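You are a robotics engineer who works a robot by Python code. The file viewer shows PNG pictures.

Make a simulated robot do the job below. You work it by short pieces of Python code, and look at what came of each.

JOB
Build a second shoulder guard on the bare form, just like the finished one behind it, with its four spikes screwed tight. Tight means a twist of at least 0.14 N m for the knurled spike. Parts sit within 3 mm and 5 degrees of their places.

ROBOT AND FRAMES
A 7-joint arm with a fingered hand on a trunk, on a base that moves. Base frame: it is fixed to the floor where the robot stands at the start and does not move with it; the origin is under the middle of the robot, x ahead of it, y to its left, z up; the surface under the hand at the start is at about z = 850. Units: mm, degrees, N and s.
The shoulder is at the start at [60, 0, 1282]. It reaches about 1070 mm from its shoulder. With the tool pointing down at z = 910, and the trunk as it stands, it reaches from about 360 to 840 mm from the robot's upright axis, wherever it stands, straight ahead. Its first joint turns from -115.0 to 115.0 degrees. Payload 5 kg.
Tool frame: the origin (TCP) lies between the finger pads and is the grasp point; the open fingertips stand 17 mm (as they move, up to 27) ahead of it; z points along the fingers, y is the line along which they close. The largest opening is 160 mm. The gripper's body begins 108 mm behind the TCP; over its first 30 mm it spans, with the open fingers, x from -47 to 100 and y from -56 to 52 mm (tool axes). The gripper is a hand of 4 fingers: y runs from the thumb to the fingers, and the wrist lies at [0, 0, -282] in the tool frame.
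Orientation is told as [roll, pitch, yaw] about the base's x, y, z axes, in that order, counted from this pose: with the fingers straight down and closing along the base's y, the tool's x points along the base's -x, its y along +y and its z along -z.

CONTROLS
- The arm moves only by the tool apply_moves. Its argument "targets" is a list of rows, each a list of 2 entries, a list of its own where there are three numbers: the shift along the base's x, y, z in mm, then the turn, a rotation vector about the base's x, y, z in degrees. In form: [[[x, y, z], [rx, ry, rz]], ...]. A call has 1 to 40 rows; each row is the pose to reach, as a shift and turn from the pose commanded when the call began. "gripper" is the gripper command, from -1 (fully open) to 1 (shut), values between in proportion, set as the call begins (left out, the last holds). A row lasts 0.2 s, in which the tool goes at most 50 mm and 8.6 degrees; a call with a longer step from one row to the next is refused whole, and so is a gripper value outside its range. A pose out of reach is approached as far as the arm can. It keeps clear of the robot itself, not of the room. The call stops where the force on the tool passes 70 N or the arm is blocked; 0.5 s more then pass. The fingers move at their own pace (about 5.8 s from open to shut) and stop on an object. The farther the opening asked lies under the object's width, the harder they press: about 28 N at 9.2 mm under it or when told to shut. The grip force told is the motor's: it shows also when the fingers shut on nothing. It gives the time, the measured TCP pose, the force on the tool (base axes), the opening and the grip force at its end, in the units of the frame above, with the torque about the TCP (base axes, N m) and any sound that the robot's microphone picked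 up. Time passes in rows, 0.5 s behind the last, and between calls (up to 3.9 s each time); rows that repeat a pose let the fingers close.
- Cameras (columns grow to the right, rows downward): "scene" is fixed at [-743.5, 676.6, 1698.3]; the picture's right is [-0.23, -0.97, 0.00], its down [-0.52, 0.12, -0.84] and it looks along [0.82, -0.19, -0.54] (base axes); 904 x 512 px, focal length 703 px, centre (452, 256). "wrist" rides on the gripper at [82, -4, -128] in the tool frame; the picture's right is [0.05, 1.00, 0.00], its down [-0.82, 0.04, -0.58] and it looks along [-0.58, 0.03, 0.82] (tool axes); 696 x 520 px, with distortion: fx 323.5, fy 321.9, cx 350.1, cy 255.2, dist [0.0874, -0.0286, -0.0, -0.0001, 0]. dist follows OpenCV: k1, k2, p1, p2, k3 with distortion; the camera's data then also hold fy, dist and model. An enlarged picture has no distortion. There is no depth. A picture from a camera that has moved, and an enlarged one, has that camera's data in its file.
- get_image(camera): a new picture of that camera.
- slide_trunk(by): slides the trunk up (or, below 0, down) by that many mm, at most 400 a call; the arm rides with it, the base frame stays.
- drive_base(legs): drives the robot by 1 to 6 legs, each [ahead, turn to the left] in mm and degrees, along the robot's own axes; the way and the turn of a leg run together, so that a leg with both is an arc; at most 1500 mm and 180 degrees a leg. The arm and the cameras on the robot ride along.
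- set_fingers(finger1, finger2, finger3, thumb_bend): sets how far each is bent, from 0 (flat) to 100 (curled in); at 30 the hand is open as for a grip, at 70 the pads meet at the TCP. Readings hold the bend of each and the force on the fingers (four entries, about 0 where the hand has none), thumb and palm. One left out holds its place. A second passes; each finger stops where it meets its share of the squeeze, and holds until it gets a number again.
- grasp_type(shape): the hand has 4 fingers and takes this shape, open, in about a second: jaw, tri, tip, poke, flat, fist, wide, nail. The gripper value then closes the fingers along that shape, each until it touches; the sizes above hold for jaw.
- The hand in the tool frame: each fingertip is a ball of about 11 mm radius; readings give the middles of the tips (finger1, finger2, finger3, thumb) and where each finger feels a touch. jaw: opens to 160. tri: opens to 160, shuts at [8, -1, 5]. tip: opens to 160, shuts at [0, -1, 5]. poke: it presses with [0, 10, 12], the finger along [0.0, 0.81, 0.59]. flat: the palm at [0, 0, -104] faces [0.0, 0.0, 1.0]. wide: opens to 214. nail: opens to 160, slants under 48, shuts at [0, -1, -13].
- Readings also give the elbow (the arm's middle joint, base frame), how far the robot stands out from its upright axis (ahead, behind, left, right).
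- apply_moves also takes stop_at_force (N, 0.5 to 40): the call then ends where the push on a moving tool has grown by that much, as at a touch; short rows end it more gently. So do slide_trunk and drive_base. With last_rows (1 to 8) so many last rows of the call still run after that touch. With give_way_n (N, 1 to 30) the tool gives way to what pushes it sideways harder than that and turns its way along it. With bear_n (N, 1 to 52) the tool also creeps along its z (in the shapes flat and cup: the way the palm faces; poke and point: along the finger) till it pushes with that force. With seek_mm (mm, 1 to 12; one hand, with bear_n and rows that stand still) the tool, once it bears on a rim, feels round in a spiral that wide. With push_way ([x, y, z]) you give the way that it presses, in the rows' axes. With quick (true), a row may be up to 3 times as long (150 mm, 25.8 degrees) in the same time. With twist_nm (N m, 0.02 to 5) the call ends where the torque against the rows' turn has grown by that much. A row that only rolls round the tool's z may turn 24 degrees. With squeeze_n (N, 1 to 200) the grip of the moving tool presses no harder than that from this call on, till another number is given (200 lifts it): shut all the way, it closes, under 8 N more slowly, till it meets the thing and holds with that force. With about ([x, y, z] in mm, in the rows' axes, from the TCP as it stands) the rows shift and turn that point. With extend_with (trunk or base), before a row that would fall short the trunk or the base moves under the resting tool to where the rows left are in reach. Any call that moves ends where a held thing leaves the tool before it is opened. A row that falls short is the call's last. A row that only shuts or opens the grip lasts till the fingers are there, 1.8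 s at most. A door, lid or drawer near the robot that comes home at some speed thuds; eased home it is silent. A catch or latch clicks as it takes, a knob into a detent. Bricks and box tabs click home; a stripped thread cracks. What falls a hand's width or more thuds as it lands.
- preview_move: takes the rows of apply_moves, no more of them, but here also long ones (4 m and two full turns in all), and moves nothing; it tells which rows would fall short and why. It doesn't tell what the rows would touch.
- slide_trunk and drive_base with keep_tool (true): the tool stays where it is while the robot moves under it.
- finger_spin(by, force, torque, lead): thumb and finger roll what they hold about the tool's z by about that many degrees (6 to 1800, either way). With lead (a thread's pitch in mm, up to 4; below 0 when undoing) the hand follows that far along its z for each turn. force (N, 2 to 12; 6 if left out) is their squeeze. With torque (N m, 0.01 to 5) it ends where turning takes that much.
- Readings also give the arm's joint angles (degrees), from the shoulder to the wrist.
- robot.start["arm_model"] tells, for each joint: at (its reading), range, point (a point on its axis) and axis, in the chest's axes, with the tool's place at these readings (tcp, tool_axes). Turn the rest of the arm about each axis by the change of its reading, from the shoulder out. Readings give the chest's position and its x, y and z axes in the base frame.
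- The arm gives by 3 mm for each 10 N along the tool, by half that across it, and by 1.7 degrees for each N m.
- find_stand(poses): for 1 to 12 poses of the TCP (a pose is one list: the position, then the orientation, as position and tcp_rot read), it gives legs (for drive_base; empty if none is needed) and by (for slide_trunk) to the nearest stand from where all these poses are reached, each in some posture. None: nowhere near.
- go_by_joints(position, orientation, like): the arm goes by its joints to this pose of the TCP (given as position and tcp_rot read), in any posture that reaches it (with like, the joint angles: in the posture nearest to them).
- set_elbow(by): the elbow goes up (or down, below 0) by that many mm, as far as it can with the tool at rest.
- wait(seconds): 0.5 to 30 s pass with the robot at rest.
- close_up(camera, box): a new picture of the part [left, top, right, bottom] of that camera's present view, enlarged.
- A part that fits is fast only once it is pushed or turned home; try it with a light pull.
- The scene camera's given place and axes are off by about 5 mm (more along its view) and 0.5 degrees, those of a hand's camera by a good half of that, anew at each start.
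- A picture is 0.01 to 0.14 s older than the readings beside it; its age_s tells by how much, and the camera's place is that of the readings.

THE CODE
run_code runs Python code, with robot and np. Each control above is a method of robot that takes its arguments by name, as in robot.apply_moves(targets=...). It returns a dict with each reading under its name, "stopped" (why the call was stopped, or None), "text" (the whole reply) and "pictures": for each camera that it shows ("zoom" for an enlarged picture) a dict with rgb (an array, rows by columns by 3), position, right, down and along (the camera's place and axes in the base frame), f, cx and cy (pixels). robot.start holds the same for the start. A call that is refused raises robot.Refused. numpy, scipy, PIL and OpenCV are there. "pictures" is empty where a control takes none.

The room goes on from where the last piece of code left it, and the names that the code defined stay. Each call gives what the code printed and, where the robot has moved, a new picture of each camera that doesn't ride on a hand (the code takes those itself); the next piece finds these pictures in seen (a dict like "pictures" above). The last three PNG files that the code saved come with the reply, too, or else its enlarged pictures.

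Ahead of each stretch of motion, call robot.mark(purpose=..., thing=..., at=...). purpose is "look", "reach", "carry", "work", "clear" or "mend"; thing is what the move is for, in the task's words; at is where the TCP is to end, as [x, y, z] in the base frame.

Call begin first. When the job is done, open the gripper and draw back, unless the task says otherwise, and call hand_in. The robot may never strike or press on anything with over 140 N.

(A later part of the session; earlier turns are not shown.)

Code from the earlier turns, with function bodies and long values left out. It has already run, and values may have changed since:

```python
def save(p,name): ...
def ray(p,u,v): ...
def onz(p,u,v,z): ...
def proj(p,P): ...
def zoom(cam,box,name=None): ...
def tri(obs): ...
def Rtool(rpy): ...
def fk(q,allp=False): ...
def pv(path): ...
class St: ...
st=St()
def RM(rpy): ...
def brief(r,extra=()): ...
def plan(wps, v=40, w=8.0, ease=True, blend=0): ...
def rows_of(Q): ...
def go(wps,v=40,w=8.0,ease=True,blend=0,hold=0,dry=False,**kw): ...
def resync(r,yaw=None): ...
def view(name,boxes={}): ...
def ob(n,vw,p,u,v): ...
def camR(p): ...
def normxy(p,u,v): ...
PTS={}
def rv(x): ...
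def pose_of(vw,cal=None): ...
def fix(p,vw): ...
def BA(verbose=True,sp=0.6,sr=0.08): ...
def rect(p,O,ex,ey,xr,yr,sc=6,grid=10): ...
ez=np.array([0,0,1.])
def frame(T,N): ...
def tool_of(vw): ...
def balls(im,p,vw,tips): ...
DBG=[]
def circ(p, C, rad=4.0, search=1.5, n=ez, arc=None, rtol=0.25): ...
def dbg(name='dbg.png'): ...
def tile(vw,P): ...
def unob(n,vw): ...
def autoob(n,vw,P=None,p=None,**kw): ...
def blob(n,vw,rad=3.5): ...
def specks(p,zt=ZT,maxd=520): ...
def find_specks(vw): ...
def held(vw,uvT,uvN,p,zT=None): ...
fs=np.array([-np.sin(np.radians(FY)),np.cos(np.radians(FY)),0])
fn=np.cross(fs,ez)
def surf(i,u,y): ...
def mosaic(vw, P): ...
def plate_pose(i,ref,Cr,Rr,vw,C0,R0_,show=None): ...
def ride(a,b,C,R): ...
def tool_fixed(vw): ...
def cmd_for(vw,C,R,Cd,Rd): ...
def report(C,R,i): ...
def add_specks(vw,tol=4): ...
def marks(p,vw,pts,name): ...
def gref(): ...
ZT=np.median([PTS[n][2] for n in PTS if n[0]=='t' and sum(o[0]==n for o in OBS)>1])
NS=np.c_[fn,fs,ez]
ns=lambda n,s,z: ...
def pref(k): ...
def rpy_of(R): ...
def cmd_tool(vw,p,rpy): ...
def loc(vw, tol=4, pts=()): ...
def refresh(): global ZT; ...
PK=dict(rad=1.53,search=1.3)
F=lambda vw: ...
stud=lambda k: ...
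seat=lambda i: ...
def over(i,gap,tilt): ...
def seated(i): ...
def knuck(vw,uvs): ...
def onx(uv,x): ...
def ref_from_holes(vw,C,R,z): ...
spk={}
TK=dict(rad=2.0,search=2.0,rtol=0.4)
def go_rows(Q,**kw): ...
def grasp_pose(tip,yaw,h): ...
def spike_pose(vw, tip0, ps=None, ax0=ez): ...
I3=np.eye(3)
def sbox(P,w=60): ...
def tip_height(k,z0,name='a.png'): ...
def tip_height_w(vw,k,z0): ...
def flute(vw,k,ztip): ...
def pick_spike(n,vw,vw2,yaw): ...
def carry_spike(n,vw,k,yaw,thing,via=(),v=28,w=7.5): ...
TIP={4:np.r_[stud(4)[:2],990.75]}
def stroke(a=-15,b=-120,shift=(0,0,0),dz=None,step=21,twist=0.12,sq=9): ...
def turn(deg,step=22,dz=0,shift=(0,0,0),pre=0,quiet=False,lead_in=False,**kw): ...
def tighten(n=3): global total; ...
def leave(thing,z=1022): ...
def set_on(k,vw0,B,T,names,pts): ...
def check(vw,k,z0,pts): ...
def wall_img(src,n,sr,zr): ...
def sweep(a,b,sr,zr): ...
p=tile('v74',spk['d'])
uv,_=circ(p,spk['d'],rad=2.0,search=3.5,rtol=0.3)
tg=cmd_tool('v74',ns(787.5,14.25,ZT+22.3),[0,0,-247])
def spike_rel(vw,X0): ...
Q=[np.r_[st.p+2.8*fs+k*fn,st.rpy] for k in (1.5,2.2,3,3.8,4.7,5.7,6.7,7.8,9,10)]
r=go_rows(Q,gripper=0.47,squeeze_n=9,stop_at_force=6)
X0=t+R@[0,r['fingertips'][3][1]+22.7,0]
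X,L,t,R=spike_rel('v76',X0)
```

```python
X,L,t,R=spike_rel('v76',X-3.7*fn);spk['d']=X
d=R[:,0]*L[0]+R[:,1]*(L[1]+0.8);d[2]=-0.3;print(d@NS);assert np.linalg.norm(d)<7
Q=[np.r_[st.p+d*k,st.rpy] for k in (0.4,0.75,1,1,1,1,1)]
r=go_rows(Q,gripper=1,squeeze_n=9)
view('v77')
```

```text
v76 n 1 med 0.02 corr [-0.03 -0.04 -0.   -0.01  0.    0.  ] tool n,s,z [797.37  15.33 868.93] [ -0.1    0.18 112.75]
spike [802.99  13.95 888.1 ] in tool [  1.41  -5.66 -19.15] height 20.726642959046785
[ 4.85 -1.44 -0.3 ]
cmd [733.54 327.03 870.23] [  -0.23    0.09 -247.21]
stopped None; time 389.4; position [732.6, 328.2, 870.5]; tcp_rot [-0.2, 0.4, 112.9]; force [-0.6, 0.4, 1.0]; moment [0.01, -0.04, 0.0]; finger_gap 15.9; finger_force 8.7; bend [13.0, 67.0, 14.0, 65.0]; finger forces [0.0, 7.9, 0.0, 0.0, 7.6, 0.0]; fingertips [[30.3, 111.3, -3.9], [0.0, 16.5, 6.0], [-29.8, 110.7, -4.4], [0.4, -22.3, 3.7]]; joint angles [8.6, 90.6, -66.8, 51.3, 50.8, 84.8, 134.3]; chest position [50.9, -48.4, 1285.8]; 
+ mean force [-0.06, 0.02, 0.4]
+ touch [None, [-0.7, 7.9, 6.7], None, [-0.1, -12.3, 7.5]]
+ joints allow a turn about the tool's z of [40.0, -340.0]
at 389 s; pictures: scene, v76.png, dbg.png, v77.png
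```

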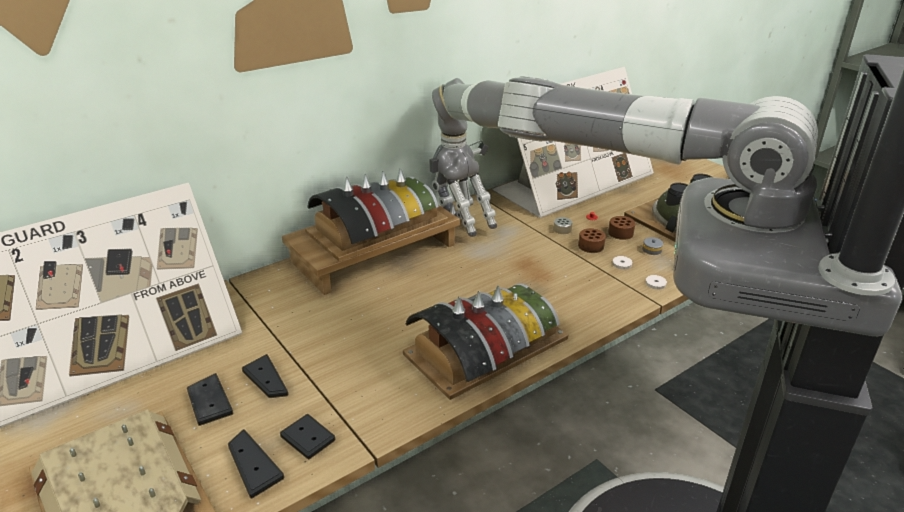

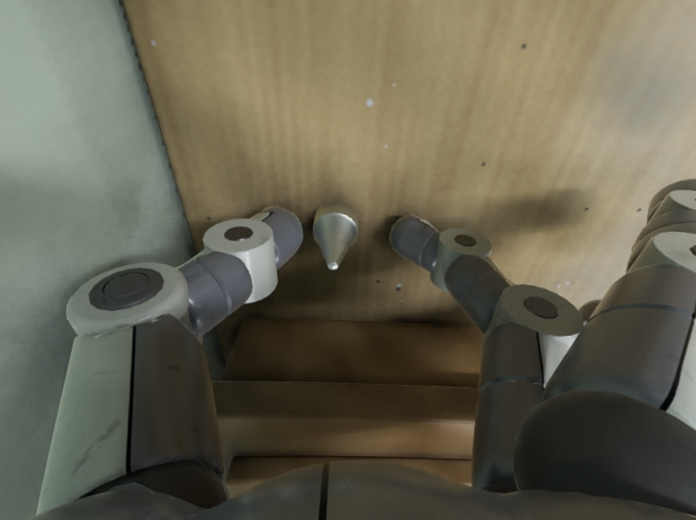

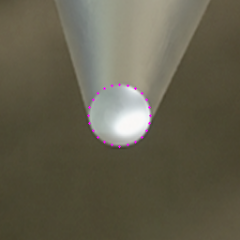

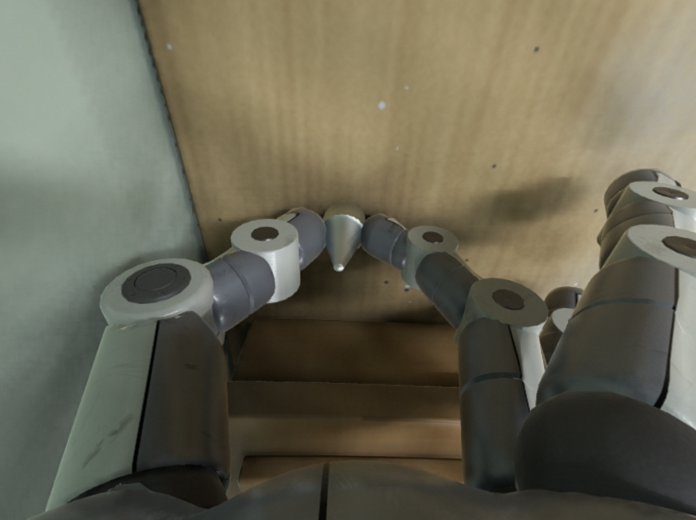

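```python
B77,T77=carry_spike('d','v77',1,-24,'fourth spike',via=[(ns(792,14,925),[0,0,-247]),(ns(705,20,1000),[0,0,-228]),(ns(520,100,1022),[0,0,-120])],v=34,w=8.3)
```

```text
v77 n 1 med 0.08 corr [ 0.13 -0.13 -0.04 -0.02 -0.02  0.  ] tool n,s,z [802.41  14.63 868.78] [ -0.12   0.26 112.8 ]
base [803.76  13.83 848.64] lean n,s deg [ 2.67 -0.3 ] rim r 10.93 | in hand base [ 0.7  -1.32 20.15] tip [  1.09  -3.26 -19.61]
(array([268.4 , 319.68, 970.42]), array([  0.,   0., -24.]))
32 every row is in reach
fingertips at the last pose, as now bent (base frame): [[284.0, 433.0, 974.0], [273.0, 334.0, 964.0], [339.0, 409.0, 974.0], [258.0, 299.0, 966.0]]
cmd [268.4  319.68 970.42] [  0.   0. -24.]
stopped None; time 396.3; position [266.0, 320.2, 969.9]; tcp_rot [0.0, 0.2, -23.9]; force [0.3, -0.2, -0.8]; moment [0.03, -0.02, -0.02]; finger_gap 15.4; finger_force 9.4; bend [27.0, 67.0, 27.0, 65.0]; finger forces [0.1, 7.4, 0.0, 0.0, 7.0, 0.0]; fingertips [[29.7, 95.4, 4.3], [0.0, 16.5, 6.0], [-29.9, 95.7, 4.3], [0.4, -22.3, 3.7]]; joint angles [-19.7, 28.3, -20.5, 135.5, 23.5, 23.4, -39.0]; chest position [52.0, -48.2, 1287.5]; 
+ touch [None, [0.0, 7.9, 6.5], None, [0.2, -11.7, 6.8]]
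+ joints allow a turn about the tool's z of [270.0, -210.0]
at 396 s; pictures: scene, v77.png, dbg.png
```

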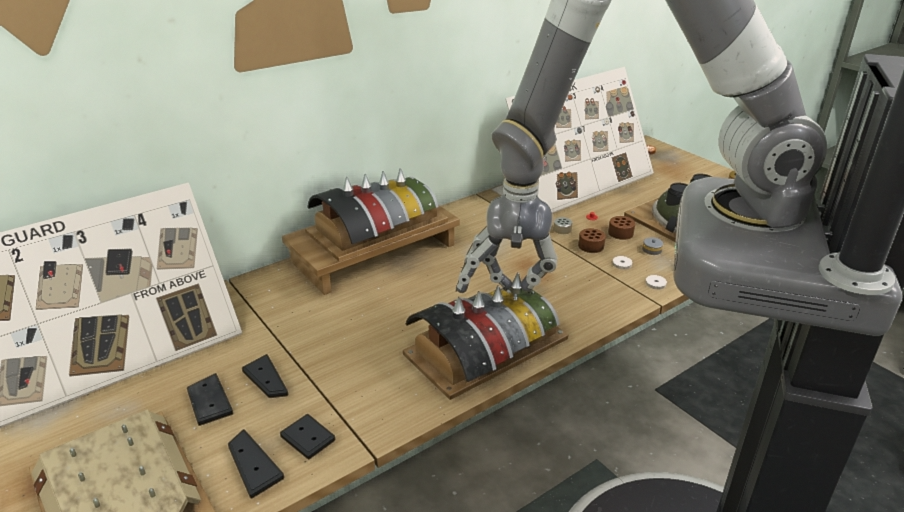

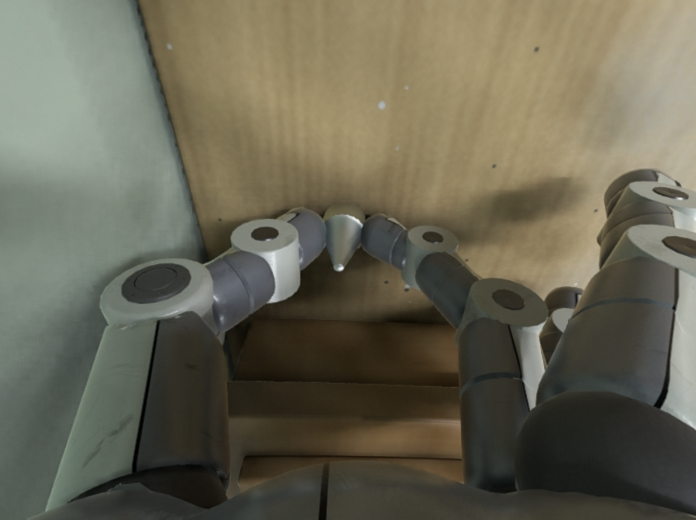

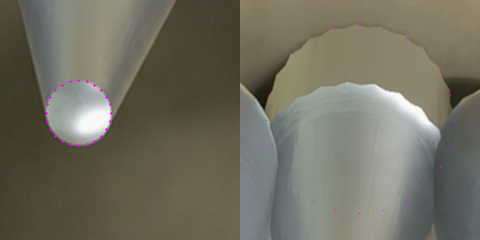

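```python
PT=[(TIP[3],TK),(TIP[2],TK)]
view('v78');loc('v78',pts=PT)
T0,_=ride('v77','v78',T77,I3);ps=zoom('scene',sbox(T0-[0,0,25],75),'a.png')
B78,T78=spike_pose('v78',T0,ps);dbg();print('off',(B78-stud(1))@NS)
```

```text
v78 n 19 med 0.19 corr [ 0.88  0.18 -0.11 -0.06  0.02 -0.11] tool n,s,z [371.88 189.96 970.18] [ -0.12   0.08 -24.02]
tip tri [0.03, 0.03] dz -0.98
base [370.47 189.58 949.05] lean n,s deg [-1.76 -1.88] rim r 10.72 | in hand base [ 0.66 -1.24 21.13] tip [  0.59  -3.12 -18.62]
off [ 0.46 -0.14  6.22]
at 396 s; pictures: v78.png, a.png, dbg.png
```

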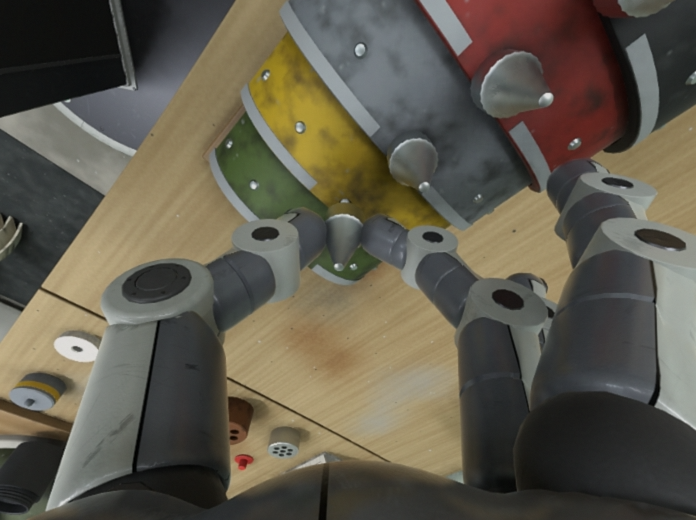

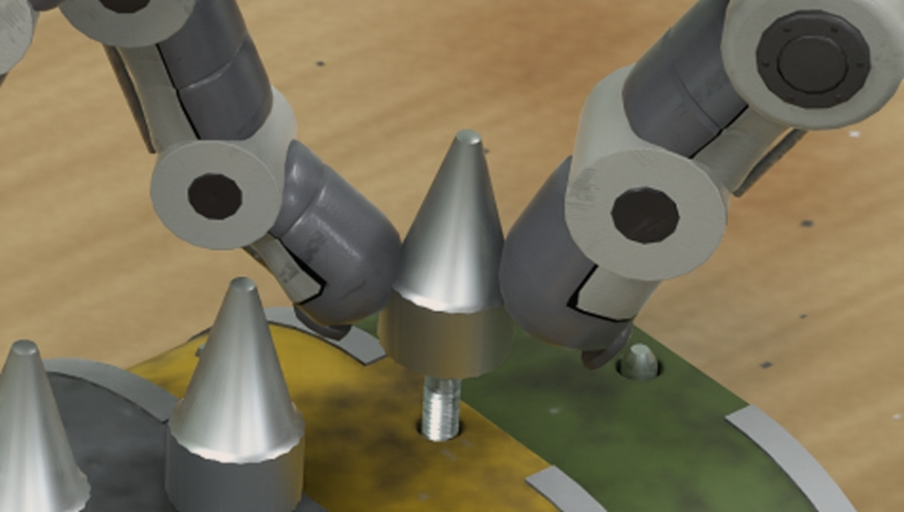

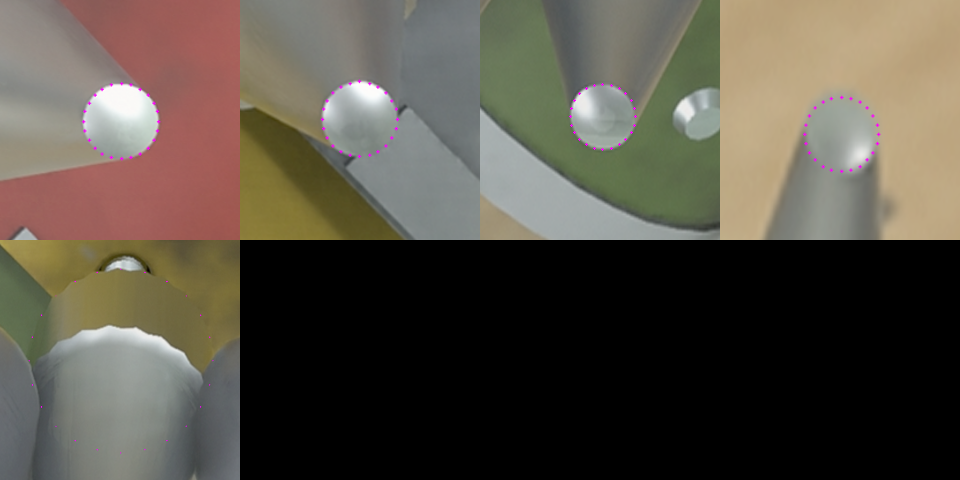

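```python
vw,B79,T79=set_on(1,'v78',B78,T78,('v79a','v79'),PT)
```

```text
cmd [265.9 320.1 958.8] [  0.    0.2 -24.1]
stopped stopped in row 11: the force on the tool changed by as much as was asked; the commanded pose now lies on the row's line, as far along as the tool got; time 399.0; position [265.9, 320.1, 958.8]; tcp_rot [0.0, 0.2, -24.1]; force [0.3, 0.6, 0.5]; moment [0.02, 0.02, -0.02]; finger_gap 14.5; finger_force 8.9; bend [27.0, 67.0, 27.0, 65.0]; finger forces [0.1, 7.8, 0.0, 0.1, 7.2, 0.0]; fingertips [[29.7, 95.4, 4.3], [-1.0, 16.9, 7.2], [-29.9, 95.7, 4.3], [-0.3, -21.4, 4.4]]; joint angles [-17.8, 29.9, -18.5, 135.4, 25.4, 21.4, -39.9]; chest position [51.9, -48.3, 1287.5]; 
+ touch [None, [-0.4, 8.9, 7.2], None, [-1.2, -11.8, 6.5]]
+ joints allow a turn about the tool's z of [270.0, -210.0]
+ stopped in row 11 the force on the tool changed by as much as was asked; the commanded pose now lies on the row's line, as far along as the tool got
v79 n 19 med 0.24 corr [ 0.55  0.69  0.66 -0.06 -0.05 -0.1 ] tool n,s,z [371.39 189.63 958.77] [ -0.06   0.13 -24.09]
tip tri [0.09, 0.09] dz -1.04
base [370.26 190.19 936.74] lean n,s deg [-2.23 -4.88] rim r 10.87 | in hand base [ 1.13 -0.43 22.04] tip [ -0.21  -3.91 -17.59]
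off [ 0.25  0.47 -6.09]
axis-tool [ -1.38   0.09 -15.95]
at 399 s; pictures: scene, v79.png, a.png, dbg.png
```

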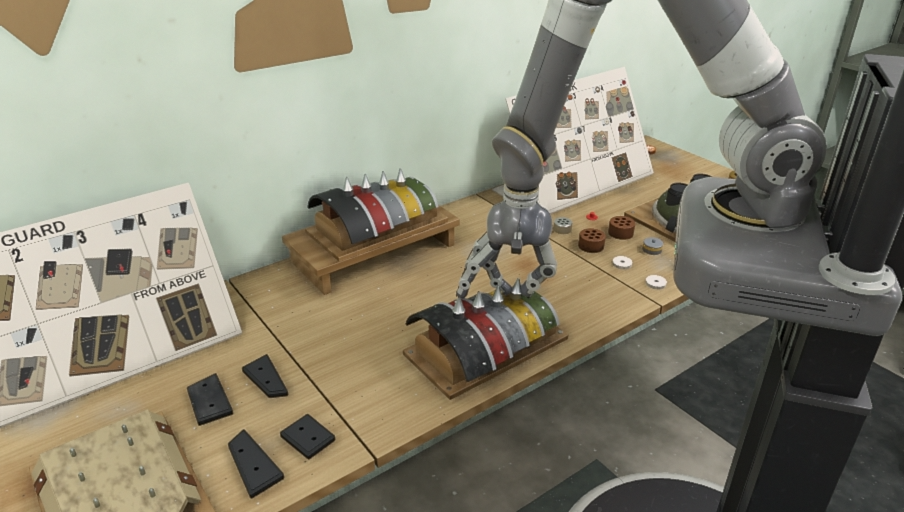

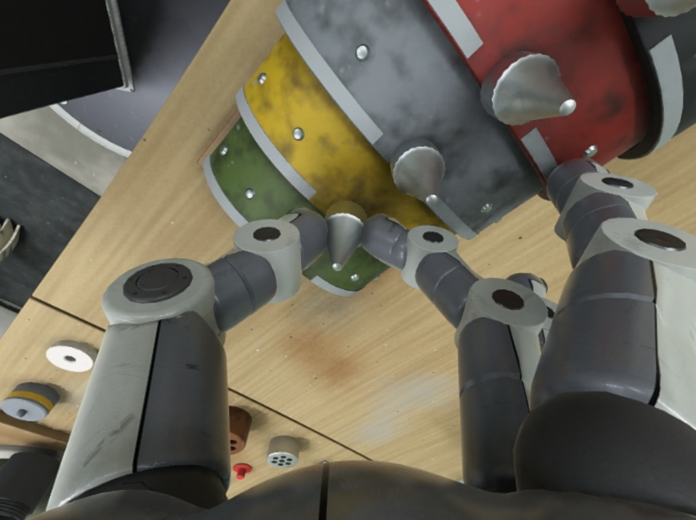

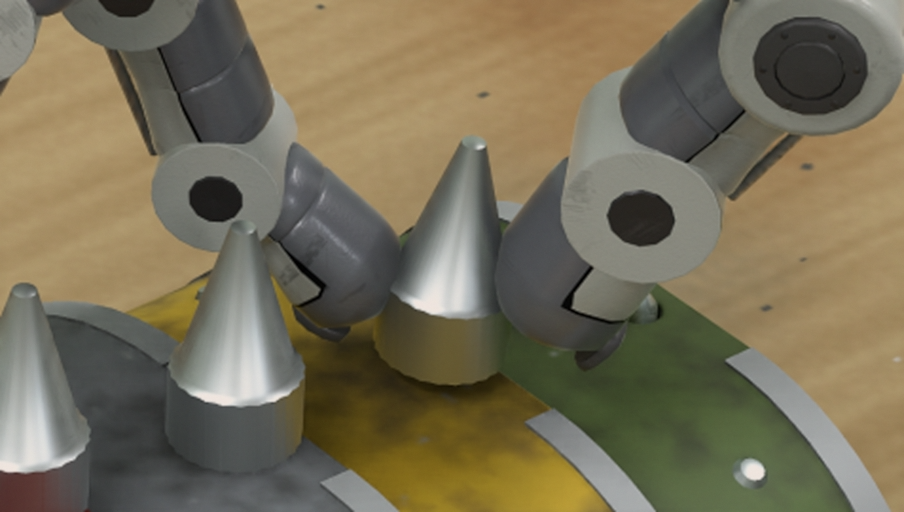

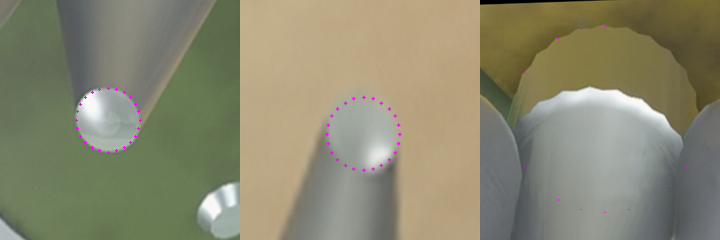

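```python
robot.mark(purpose='mend',thing='fourth spike',at=[265,320,957])
Q=[np.r_[st.p,st.rpy],np.r_[st.p-0.8*fn+0.6*fs-2.2*ez,st.rpy]]
r=go_rows(Q,gripper=0.66)
```

```text
cmd [264.93 320.34 956.6 ] [  0.    0.2 -24.1]
stopped None; time 400.5; position [265.5, 318.5, 957.0]; tcp_rot [0.0, 0.2, -24.1]; force [-0.3, 0.2, -0.1]; moment [-0.01, 0.04, 0.06]; finger_gap 28.6; finger_force 0.0; bend [4.0, 63.0, 1.0, 63.0]; finger forces [0.1, 0.0, 0.0, 0.0, 0.0, 0.0]; fingertips [[29.9, 120.6, -12.1], [0.3, 25.0, 5.8], [-30.2, 125.3, -14.7], [0.2, -25.9, 4.0]]; joint angles [-17.5, 30.1, -18.1, 135.6, 25.8, 20.8, -40.0]; chest position [51.8, -48.4, 1287.5]; 
+ joints allow a turn about the tool's z of [270.0, -210.0]
at 401 s; pictures: scene
```

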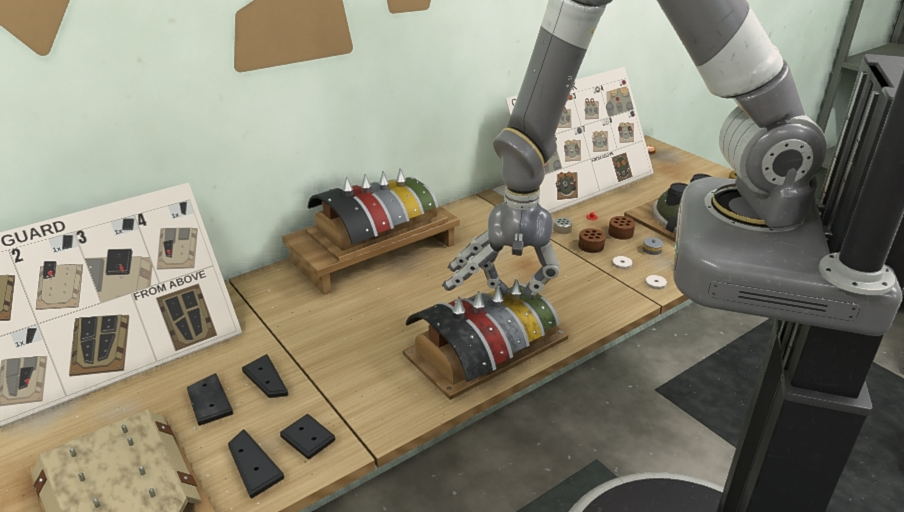

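```python
view('v80');loc('v80',pts=PT);DBG.clear()
T0=stud(1)+[0,0,33.5];ps=zoom('scene',sbox(T0-[0,0,25],75),'a.png')
B80,T80=spike_pose('v80',T0,ps);dbg();print('off',(B80-stud(1))@NS)
```

```text
v80 n 24 med 0.21 corr [-0.52  0.86 -0.01 -0.07 -0.08 -0.12] tool n,s,z [369.83 188.8  956.69] [ -0.06   0.14 -24.12]
tip tri [0.04, 0.04] dz -0.36
base [370.16 189.89 936.17] lean n,s deg [ 0.19 -0.15] rim r 10.87 | in hand base [ 0.52  1.   20.52] tip [  0.46   0.98 -19.28]
off [ 0.15  0.17 -6.66]
at 401 s; pictures: v80.png, a.png, dbg.png
```

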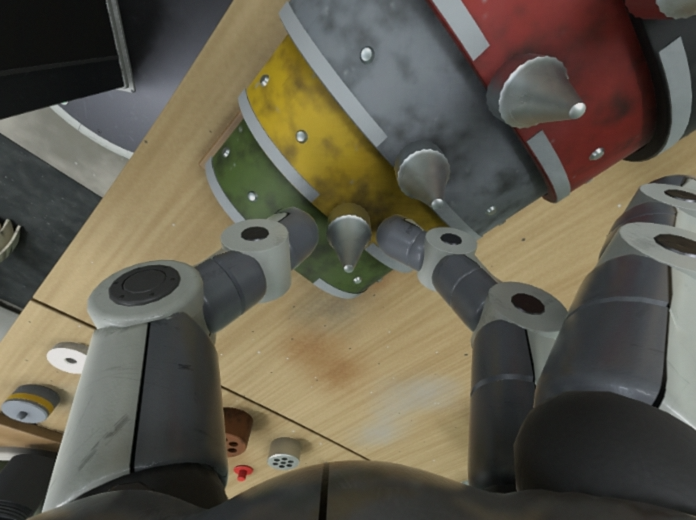

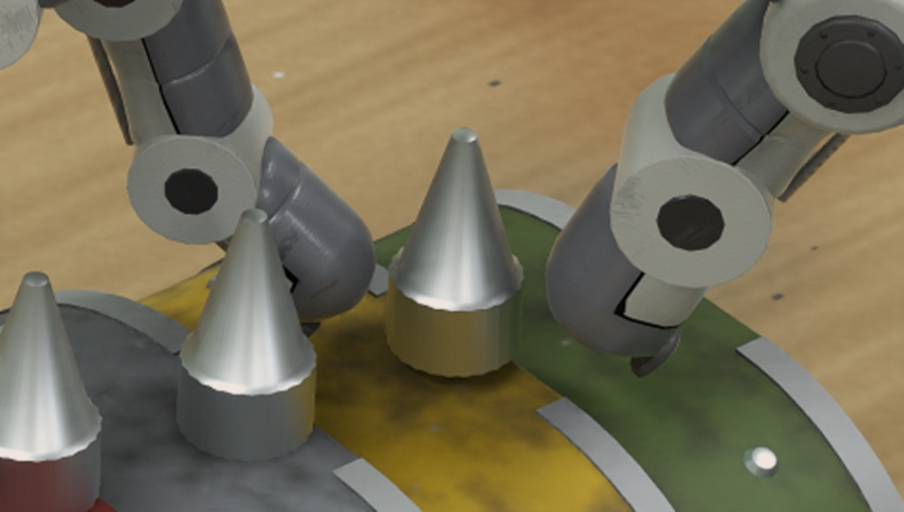

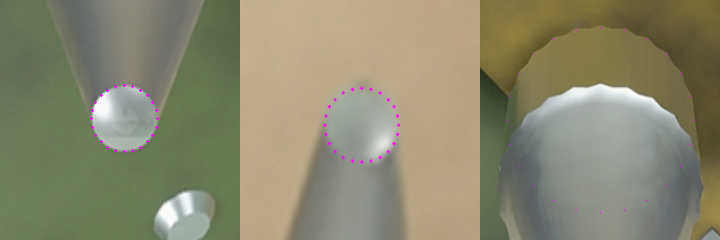

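```python
robot.mark(purpose='work',thing='fourth spike',at=[266,319,953])
r=go([(st.p+0.3*fn+0.8*fs-0.4*ez,st.rpy)],v=5,ease=False,hold=1,gripper=1,squeeze_n=9)
y0=st.rpy[2];r=turn(-120-y0,step=20,dz=-0.25,twist_nm=0.12,quiet=True);total=y0+120
for i in range(3):
    if r['stopped']: break
    r=stroke();total+=105
check('v81',1,T80[2]-total/360,PT)
```

```text
cmd [264.89 321.19 956.2 ] [  0.    0.2 -24.1]
stopped None; time 402.0; position [265.3, 321.1, 956.8]; tcp_rot [0.0, 0.2, -24.1]; force [0.2, 0.3, 0.0]; moment [0.0, 0.0, 0.01]; finger_gap 17.8; finger_force 9.2; bend [16.0, 66.0, 14.0, 65.0]; finger forces [0.0, 7.1, 0.0, 0.1, 6.3, 0.0]; fingertips [[29.9, 107.2, -1.4], [0.6, 18.1, 5.1], [-30.3, 108.7, -2.2], [0.3, -20.5, 3.5]]; joint angles [-17.5, 30.3, -18.0, 135.4, 25.9, 20.8, -40.0]; chest position [52.0, -48.2, 1287.5]; 
+ touch [None, [1.4, 9.3, 6.6], None, [-1.2, -10.8, 5.3]]
+ joints allow a turn about the tool's z of [270.0, -210.0]
t 403.4 [266.7, 320.3, 956.4] -120.1 F [0.3, -3.4, -0.9] Mz -0.02 gap 17.9 [0.1, 8.6, 0.0, 0.1, 6.5, 0.0]
t 405.7 [266.6, 321.3, 956.4] -14.2 F [-0.4, -0.7, -0.3] Mz 0.01 gap 26.3 [0.0, 0.0, 0.0, 0.0, 0.1, 0.0]
t 408.0 [266.1, 320.8, 956.6] -120.2 F [2.1, -2.2, -0.5] Mz 0.01 gap 17.0 [0.0, 8.4, 0.1, 0.0, 6.0, 0.1]
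t 410.4 [264.9, 321.3, 955.4] -14.2 F [-0.3, -0.4, 0.2] Mz -0.02 gap 25.3 [0.1, 0.1, 0.0, 0.0, 0.1, 0.0]
t 412.7 [266.0, 319.4, 956.2] -120.1 F [0.0, -0.5, -0.1] Mz -0.01 gap 16.6 [0.1, 7.8, 0.0, 0.1, 7.6, 0.0]
t 415.0 [265.6, 319.5, 956.1] -14.3 F [-0.8, 0.1, 0.4] Mz 0.01 gap 27.7 [0.0, 0.1, 0.0, 0.0, 0.0, 0.1]
t 417.5 [265.0, 321.7, 957.7] -120.1 F [0.5, -3.3, -1.0] Mz 0.0 gap 19.8 [0.1, 7.9, 0.0, 0.1, 5.3, 0.0]
v81 n 11 med 0.2 corr [-0.19  0.11  1.14 -0.03 -0.09 -0.13] tool n,s,z [369.87 189.57 955.74] [   0.08   -0.07 -120.11]
wrist: tip z 974.93, base over plate 3.29, side miss 0.17
410.9 expected 974.83
axis-tool [  0.14   0.16 -12.91] tool over plate 23.897645495120855
at 418 s; pictures: scene, v81.png
```

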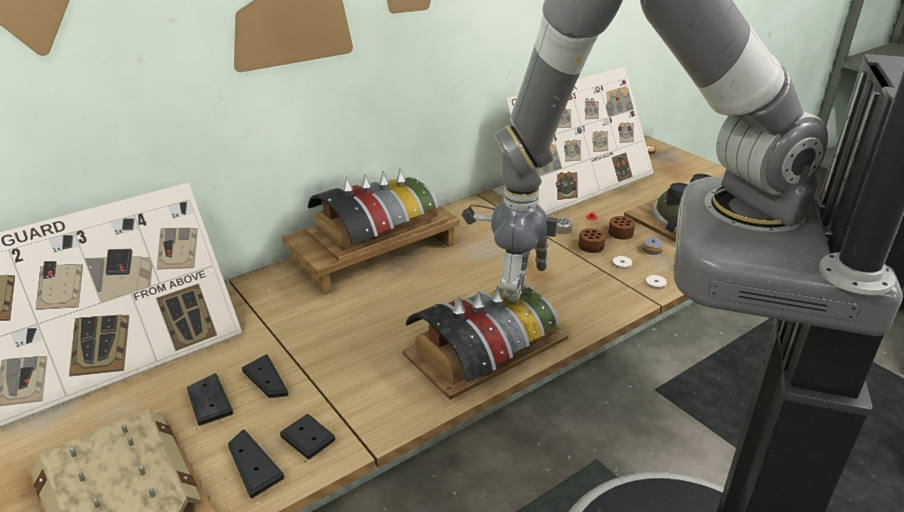

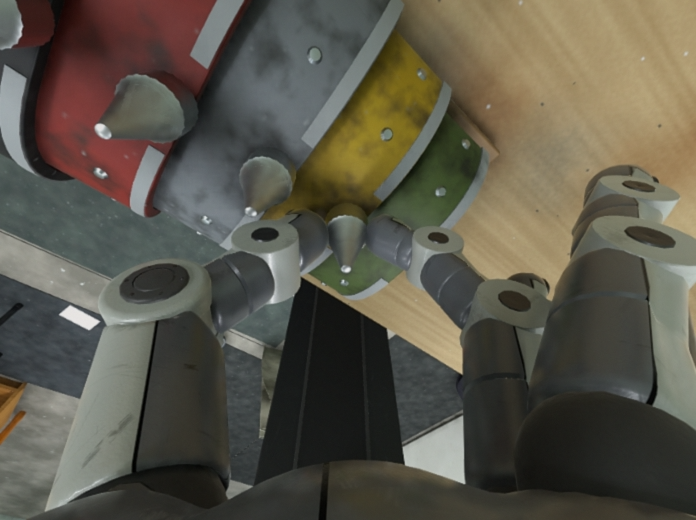

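```python
for i in range(9):
    r=stroke(a=-14,b=-121,dz=-0.28)
    if r['stopped']: break
    total+=107
check('v82',1,T80[2]-total/360,PT)
```

```text
t 419.8 [265.5, 320.7, 955.3] -13.4 F [-0.2, 0.6, -0.6] Mz -0.01 gap 26.4 [0.1, 0.1, 0.0, 0.0, 0.0, 0.1]
t 422.3 [265.2, 320.5, 954.3] -121.0 F [0.3, -4.4, -0.1] Mz 0.02 gap 16.5 [0.0, 8.1, 0.0, 0.0, 6.9, 0.1]
t 425.4 [266.4, 320.6, 955.7] -13.3 F [0.6, -1.1, 0.5] Mz -0.03 gap 26.4 [0.1, 0.1, 0.0, 0.1, 0.0, 0.1]
t 427.8 [266.8, 320.3, 955.6] -121.1 F [2.5, -1.9, -0.9] Mz 0.0 gap 15.4 [0.0, 9.3, 0.0, 0.1, 5.6, 0.0]
t 430.3 [264.9, 321.0, 955.4] -13.3 F [0.0, 0.3, 0.1] Mz -0.02 gap 27.4 [0.0, 0.0, 0.0, 0.0, 0.0, 0.0]
t 432.8 [266.0, 320.7, 955.8] -121.2 F [-0.5, -0.5, 1.9] Mz 0.0 gap 17.3 [0.0, 7.4, 0.1, 0.0, 7.2, 0.0]
t 435.1 [266.7, 320.6, 955.0] -13.2 F [-0.5, -0.1, 0.3] Mz 0.03 gap 25.8 [0.0, 0.0, 0.0, 0.0, 0.0, 0.0]
t 437.6 [266.1, 319.5, 954.6] -120.8 F [-1.0, -3.7, 0.3] Mz 0.0 gap 15.5 [0.0, 8.9, 0.0, 0.0, 8.2, 0.0]
t 439.9 [264.8, 321.1, 954.3] -13.3 F [-0.8, -1.0, 0.3] Mz -0.02 gap 25.7 [0.0, 0.0, 0.0, 0.0, 0.1, 0.0]
t 442.4 [267.1, 320.6, 955.0] -121.3 F [-0.2, -4.2, -0.5] Mz 0.01 gap 15.5 [0.0, 8.8, 0.0, 0.0, 7.1, 0.1]
t 444.9 [265.7, 319.8, 955.6] -13.5 F [0.1, 0.7, 0.3] Mz -0.04 gap 25.0 [0.1, 0.0, 0.0, 0.0, 0.0, 0.0]
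t 447.4 [265.2, 321.5, 953.2] -121.4 F [1.5, -0.3, 0.3] Mz 0.01 gap 15.8 [0.0, 8.6, 0.0, 0.1, 7.1, 0.1]
t 450.0 [264.2, 321.4, 953.3] -13.2 F [0.0, -0.5, 0.9] Mz 0.0 gap 26.0 [0.0, 0.0, 0.0, 0.1, 0.1, 0.0]
t 452.4 [266.1, 320.9, 952.7] -121.1 F [0.6, -0.9, 0.7] Mz 0.02 gap 15.4 [0.0, 9.2, 0.0, 0.0, 6.6, 0.0]
t 454.9 [266.2, 320.4, 954.4] -13.2 F [-0.5, 0.2, 0.6] Mz -0.04 gap 26.2 [0.0, 0.0, 0.0, 0.0, 0.1, 0.0]
t 457.4 [264.6, 320.0, 952.7] -121.1 F [1.1, -3.5, -0.5] Mz 0.03 gap 16.2 [0.1, 8.9, 0.0, 0.0, 7.6, 0.1]
t 459.9 [265.0, 319.5, 953.1] -13.5 F [0.7, -0.2, -0.4] Mz 0.01 gap 26.9 [0.0, 0.0, 0.1, 0.0, 0.1, 0.1]
t 462.3 [265.4, 319.4, 952.9] -121.3 F [2.5, -2.8, 0.1] Mz -0.03 gap 17.3 [0.1, 8.4, 0.1, 0.0, 5.1, 0.0]
v82 n 10 med 0.22 corr [-0.07  1.13 -0.05 -0.06  0.05  0.56] tool n,s,z [370.52 189.49 953.57] [  -0.1    -0.02 -120.83]
wrist: tip z 972.42, base over plate 0.77, side miss 0.10
1373.9 expected 972.15
axis-tool [ -0.5    0.23 -10.74] tool over plate 21.724009646010472
at 462 s; pictures: scene, v82.png
```

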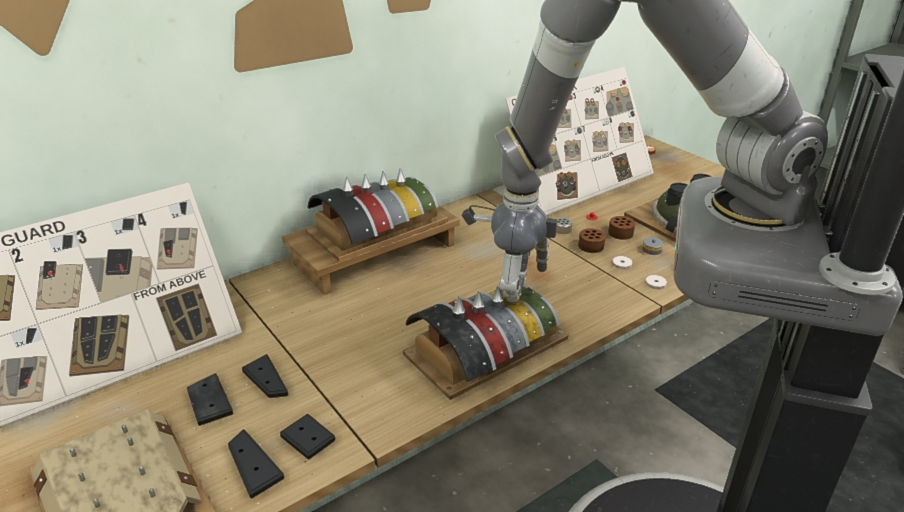

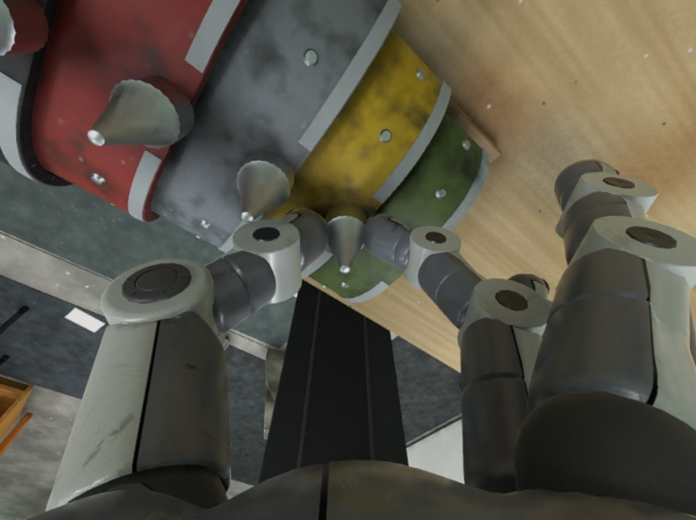

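```python
r=tighten(3)
check('v83',1,972.1,PT);flute('v83',1,972.1);zoom('wrist',[250,150,450,300],'b.png');
```

```text
t 464.9 [264.8, 320.1, 953.6] -14.4 F [-0.3, -0.3, 0.2] Mz 0.0 gap 27.1 [0.0, 0.0, 0.0, 0.1, 0.0, 0.0]
t 468.9 [266.9, 321.7, 953.6] -120.0 F [2.5, -4.8, 0.4] Mz 0.02 gap 16.3 [0.0, 15.6, 0.1, 0.0, 11.1, 0.0]
t 472.1 [265.9, 321.2, 954.1] -14.4 F [0.0, -0.8, -1.2] Mz -0.01 gap 26.5 [0.0, 0.0, 0.1, 0.1, 0.1, 0.0]
t 476.2 [267.0, 321.7, 952.7] -119.6 F [0.4, -0.9, 1.2] Mz 0.14 gap 16.5 [0.0, 13.9, 0.0, 0.0, 12.7, 0.0]
total 1583.9
v83 n 11 med 0.22 corr [ 0.83 -0.41 -0.27 -0.1  -0.02 -0.12] tool n,s,z [371.56 190.52 953.17] [  -0.15   -0.11 -119.6 ]
wrist: tip z 972.05, base over plate 0.40, side miss 0.01
1583.9 expected 972.1
axis-tool [ -1.55  -0.8  -10.34] tool over plate 21.323992219537104
v83 flutes 25 amp 0.055 phase (mod 15) -4.8
at 476 s; pictures: scene, v83.png, b.png
```

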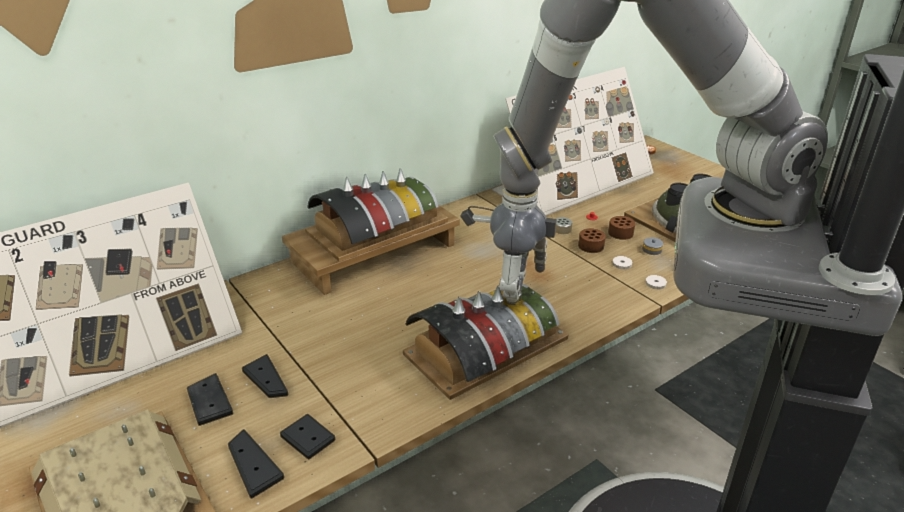

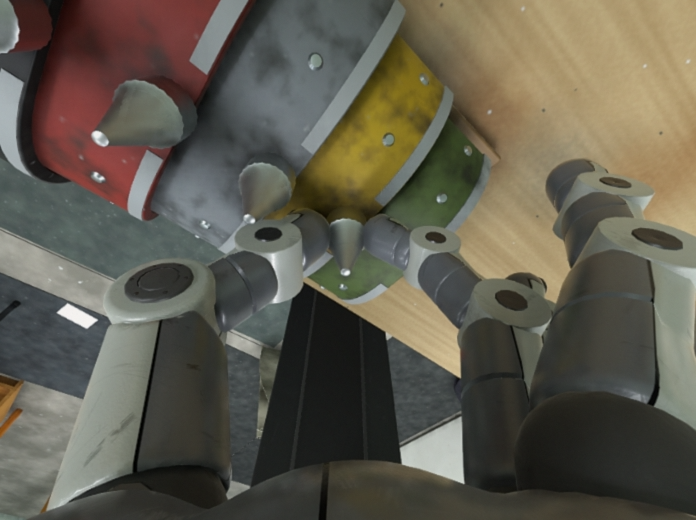

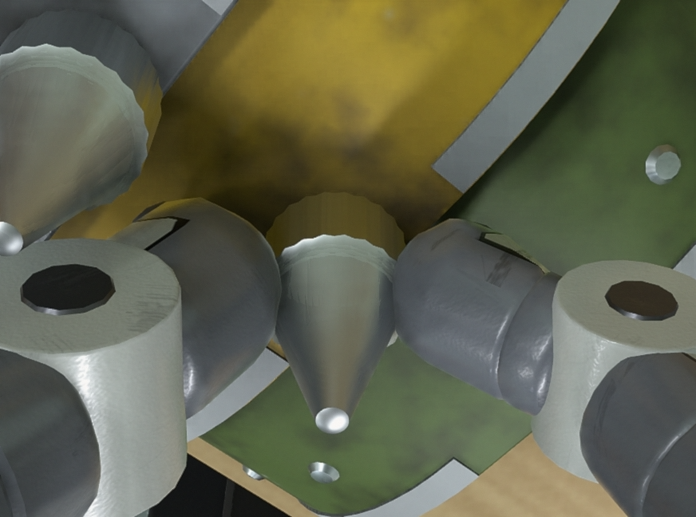

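```python
r=stroke(a=-60,b=-118,shift=-0.8*fn-0.5*fs,dz=0,step=4,twist=0.22,sq=16)
print('turned',-60-st.rpy[2])
check('v84',1,972.1,PT);flute('v84',1,972.1);zoom('wrist',[250,150,450,300],'b.png');
```

```text
t 478.2 [264.1, 319.8, 953.0] -59.8 F [-0.6, -0.4, 2.0] Mz 0.05 gap 26.2 [0.0, 1.2, 0.0, 0.1, 0.0, 0.0]
stopped stopped in row 13: the torque grew by the amount asked; the commanded pose is now the measured one; time 484.2; position [265.6, 320.8, 953.4]; tcp_rot [0.1, -0.1, -100.9]; force [-0.1, -1.3, 0.3]; moment [-0.03, 0.0, 0.2]; finger_gap 17.4; finger_force 16.0; bend [27.0, 67.0, 27.0, 66.0]; finger forces [0.0, 15.2, 0.0, 0.0, 14.9, 0.0]; fingertips [[29.9, 94.7, 3.8], [-0.3, 17.6, 4.5], [-30.0, 95.3, 4.1], [0.1, -20.2, 2.4]]; joint angles [-36.5, 36.5, -38.3, 135.2, 49.5, 30.0, 12.3]; chest position [52.9, -49.0, 1286.9]; 
+ touch [None, [-1.3, 11.5, 5.5], None, [1.6, -10.6, 5.9]]
+ joints allow a turn about the tool's z of [190.0, -290.0]
+ stopped in row 13 the torque grew by the amount asked; the commanded pose is now the measured one
turned 40.900000000000006
v84 n 13 med 0.31 corr [-0.54  0.22  0.59 -0.03  0.08 -0.14] tool n,s,z [370.07 189.68 953.13] [   0.01   -0.24 -100.97]
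wrist: tip z 972.09, base over plate 0.44, side miss 0.10
1583.9 expected 972.1
axis-tool [ -0.06   0.04 -10.31] tool over plate 21.288880639851186
v84 flutes 23 amp 0.057 phase (mod 15) 5.8
at 484 s; pictures: scene, v84.png, b.png
```

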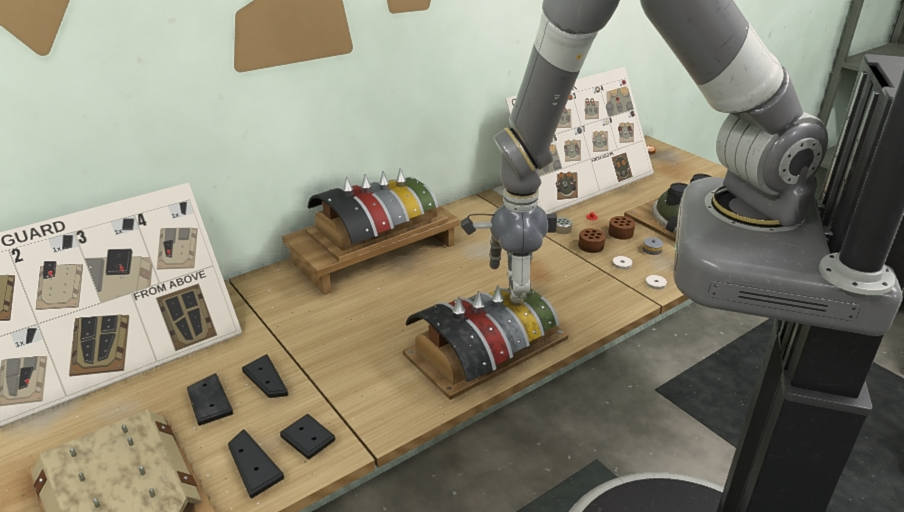

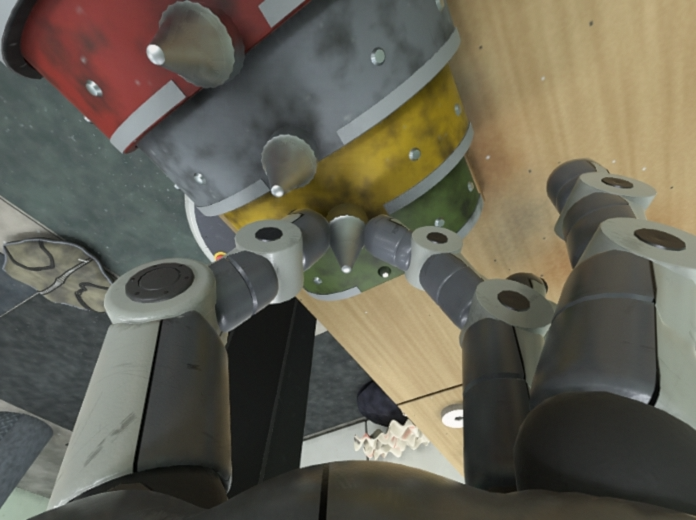

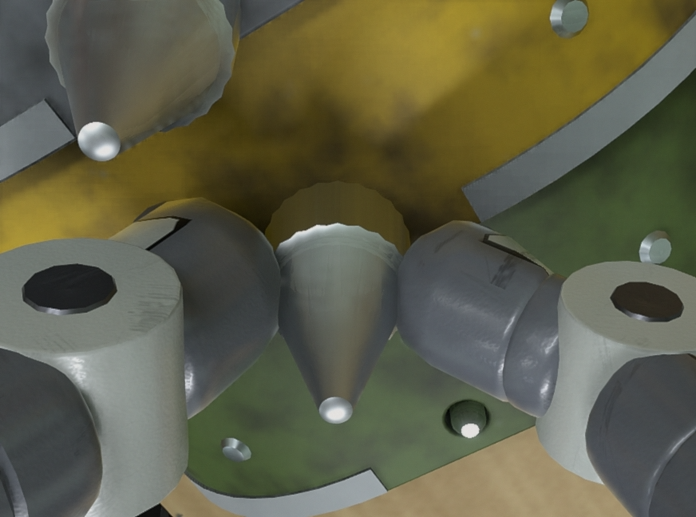

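```python
TIP[1]=np.r_[stud(1)[:2],972.1]
r=leave('fourth spike',z=1025)
```

```text
cmd [ 265.6  320.8 1025. ] [  0.1  -0.1 -98.9]
stopped None; time 486.8; position [266.5, 318.8, 1025.7]; tcp_rot [0.0, -0.2, -99.1]; force [-0.1, 0.4, 0.2]; moment [-0.03, 0.03, -0.01]; finger_gap 30.4; finger_force 0.1; bend [2.0, 63.0, 5.0, 62.0]; finger forces [0.0, 0.1, 0.0, 0.1, 0.0, 0.0]; fingertips [[29.7, 124.5, -15.1], [-0.4, 25.0, 6.3], [-30.0, 117.9, -10.2], [0.3, -27.9, 4.0]]; joint angles [-48.0, 27.4, -51.9, 135.8, 30.8, 38.8, 22.1]; chest position [53.0, -49.0, 1286.9]; 
+ joints allow a turn about the tool's z of [220.0, -280.0]
at 487 s; pictures: scene
```

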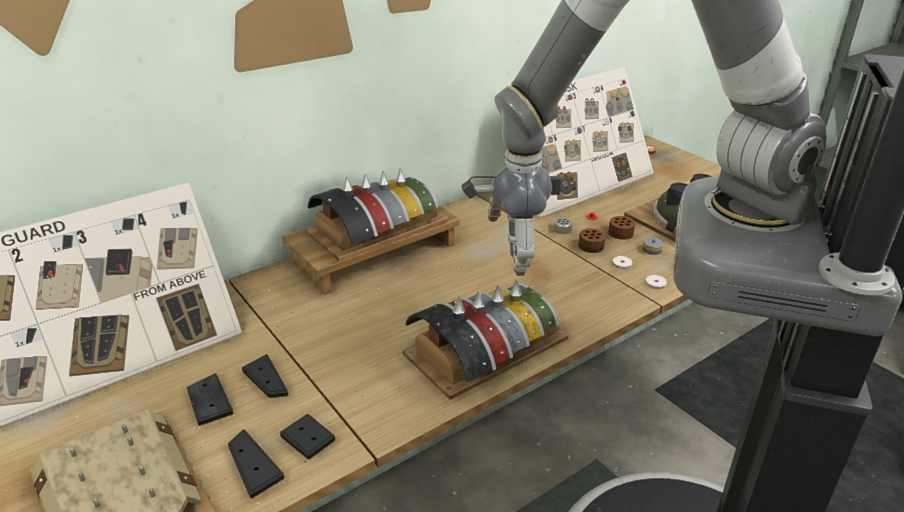

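```python
view('v85');loc('v85',pts=[(PTS['pinL'],PK)]);DBG.clear()
A=np.array([stud(k) for k in range(6)]);co=np.polyfit(range(6),A[:,:2],1);ax=lambda k:co[0]*k+co[1]
res=[]
for rep in range(4):
    q=fix(zoom('scene',[445+rep,272+rep,535+rep,323+rep],'a.png'),'S');row=[]
    for k in (1,2,3,4):
        P=np.r_[ax(k),TIP[k][2]];uv,_=circ(q,P,rad=2.0,search=1.0,rtol=0.2);o,d=ray(q,*uv);L=((P-o)[:2]@d[:2])/(d[:2]@d[:2]);row.append((o+L*d)[2]-6.2*(k-1))
    res.append(row)
    if rep: DBG.clear()
print(np.array(res),np.mean(res,0))
for k in (1,2,3):
    P=np.r_[ax(k),TIP[k][2]];q=tile('v85',P);uv,_=circ(q,P,rad=2.0,search=1.0,rtol=0.2);o,d=ray(q,*uv);L=((P-o)[:2]@d[:2])/(d[:2]@d[:2]);print(k,(o+L*d)[2]-6.2*(k-1))
DBG.clear()
```

```text
v85 n 23 med 0.09 corr [ 0.77  0.15 -0.34  0.02  0.03 -0.1 ] tool n,s,z [ 369.99  188.37 1024.63] [  0.09  -0.25 -99.18]
[[972.08 972.17 972.14 972.14]
 [972.08 972.15 972.12 972.14]
 [972.08 972.17 972.12 972.14]
 [972.08 972.17 972.16 972.12]] [972.08 972.16 972.13 972.14]
1 972.4463928062336
2 972.569764202379
3 972.030644121638
at 487 s; pictures: v85.png, a.png
```

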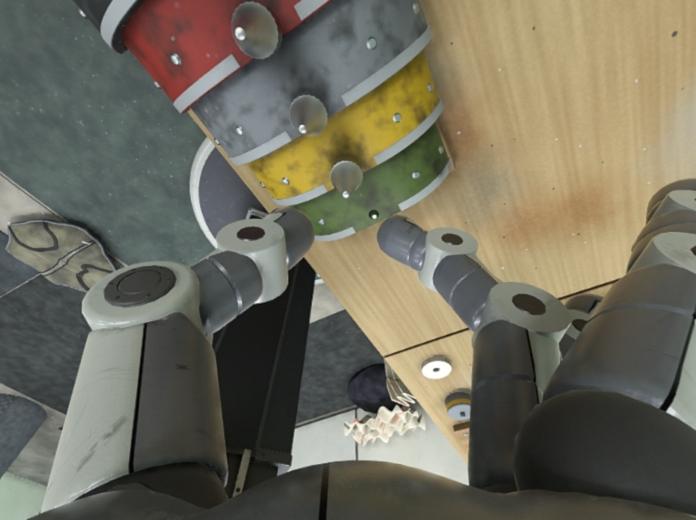

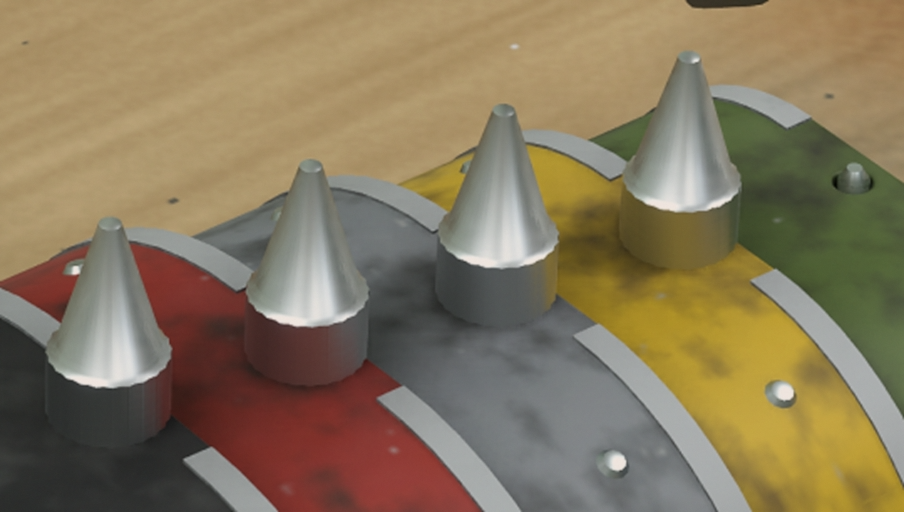

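```python
print(st.p, st.rpy)
print(ns(370,189.7,1025), ns(300,189.7,1130), ns(450,189.7,1130))
r=robot.get_image(camera='scene')
print(r['text'][:1500])
from PIL import Image
Image.fromarray(r['pictures']['scene']['rgb']).save('sc.png')
```

```text
[ 265.6  320.8 1025. ] [  0.1  -0.1 -98.9]
[ 266.13  319.47 1025.  ] [ 201.72  292.05 1130.  ] [ 339.74  350.8  1130.  ]
taken
at 487 s; pictures: sc.png
```

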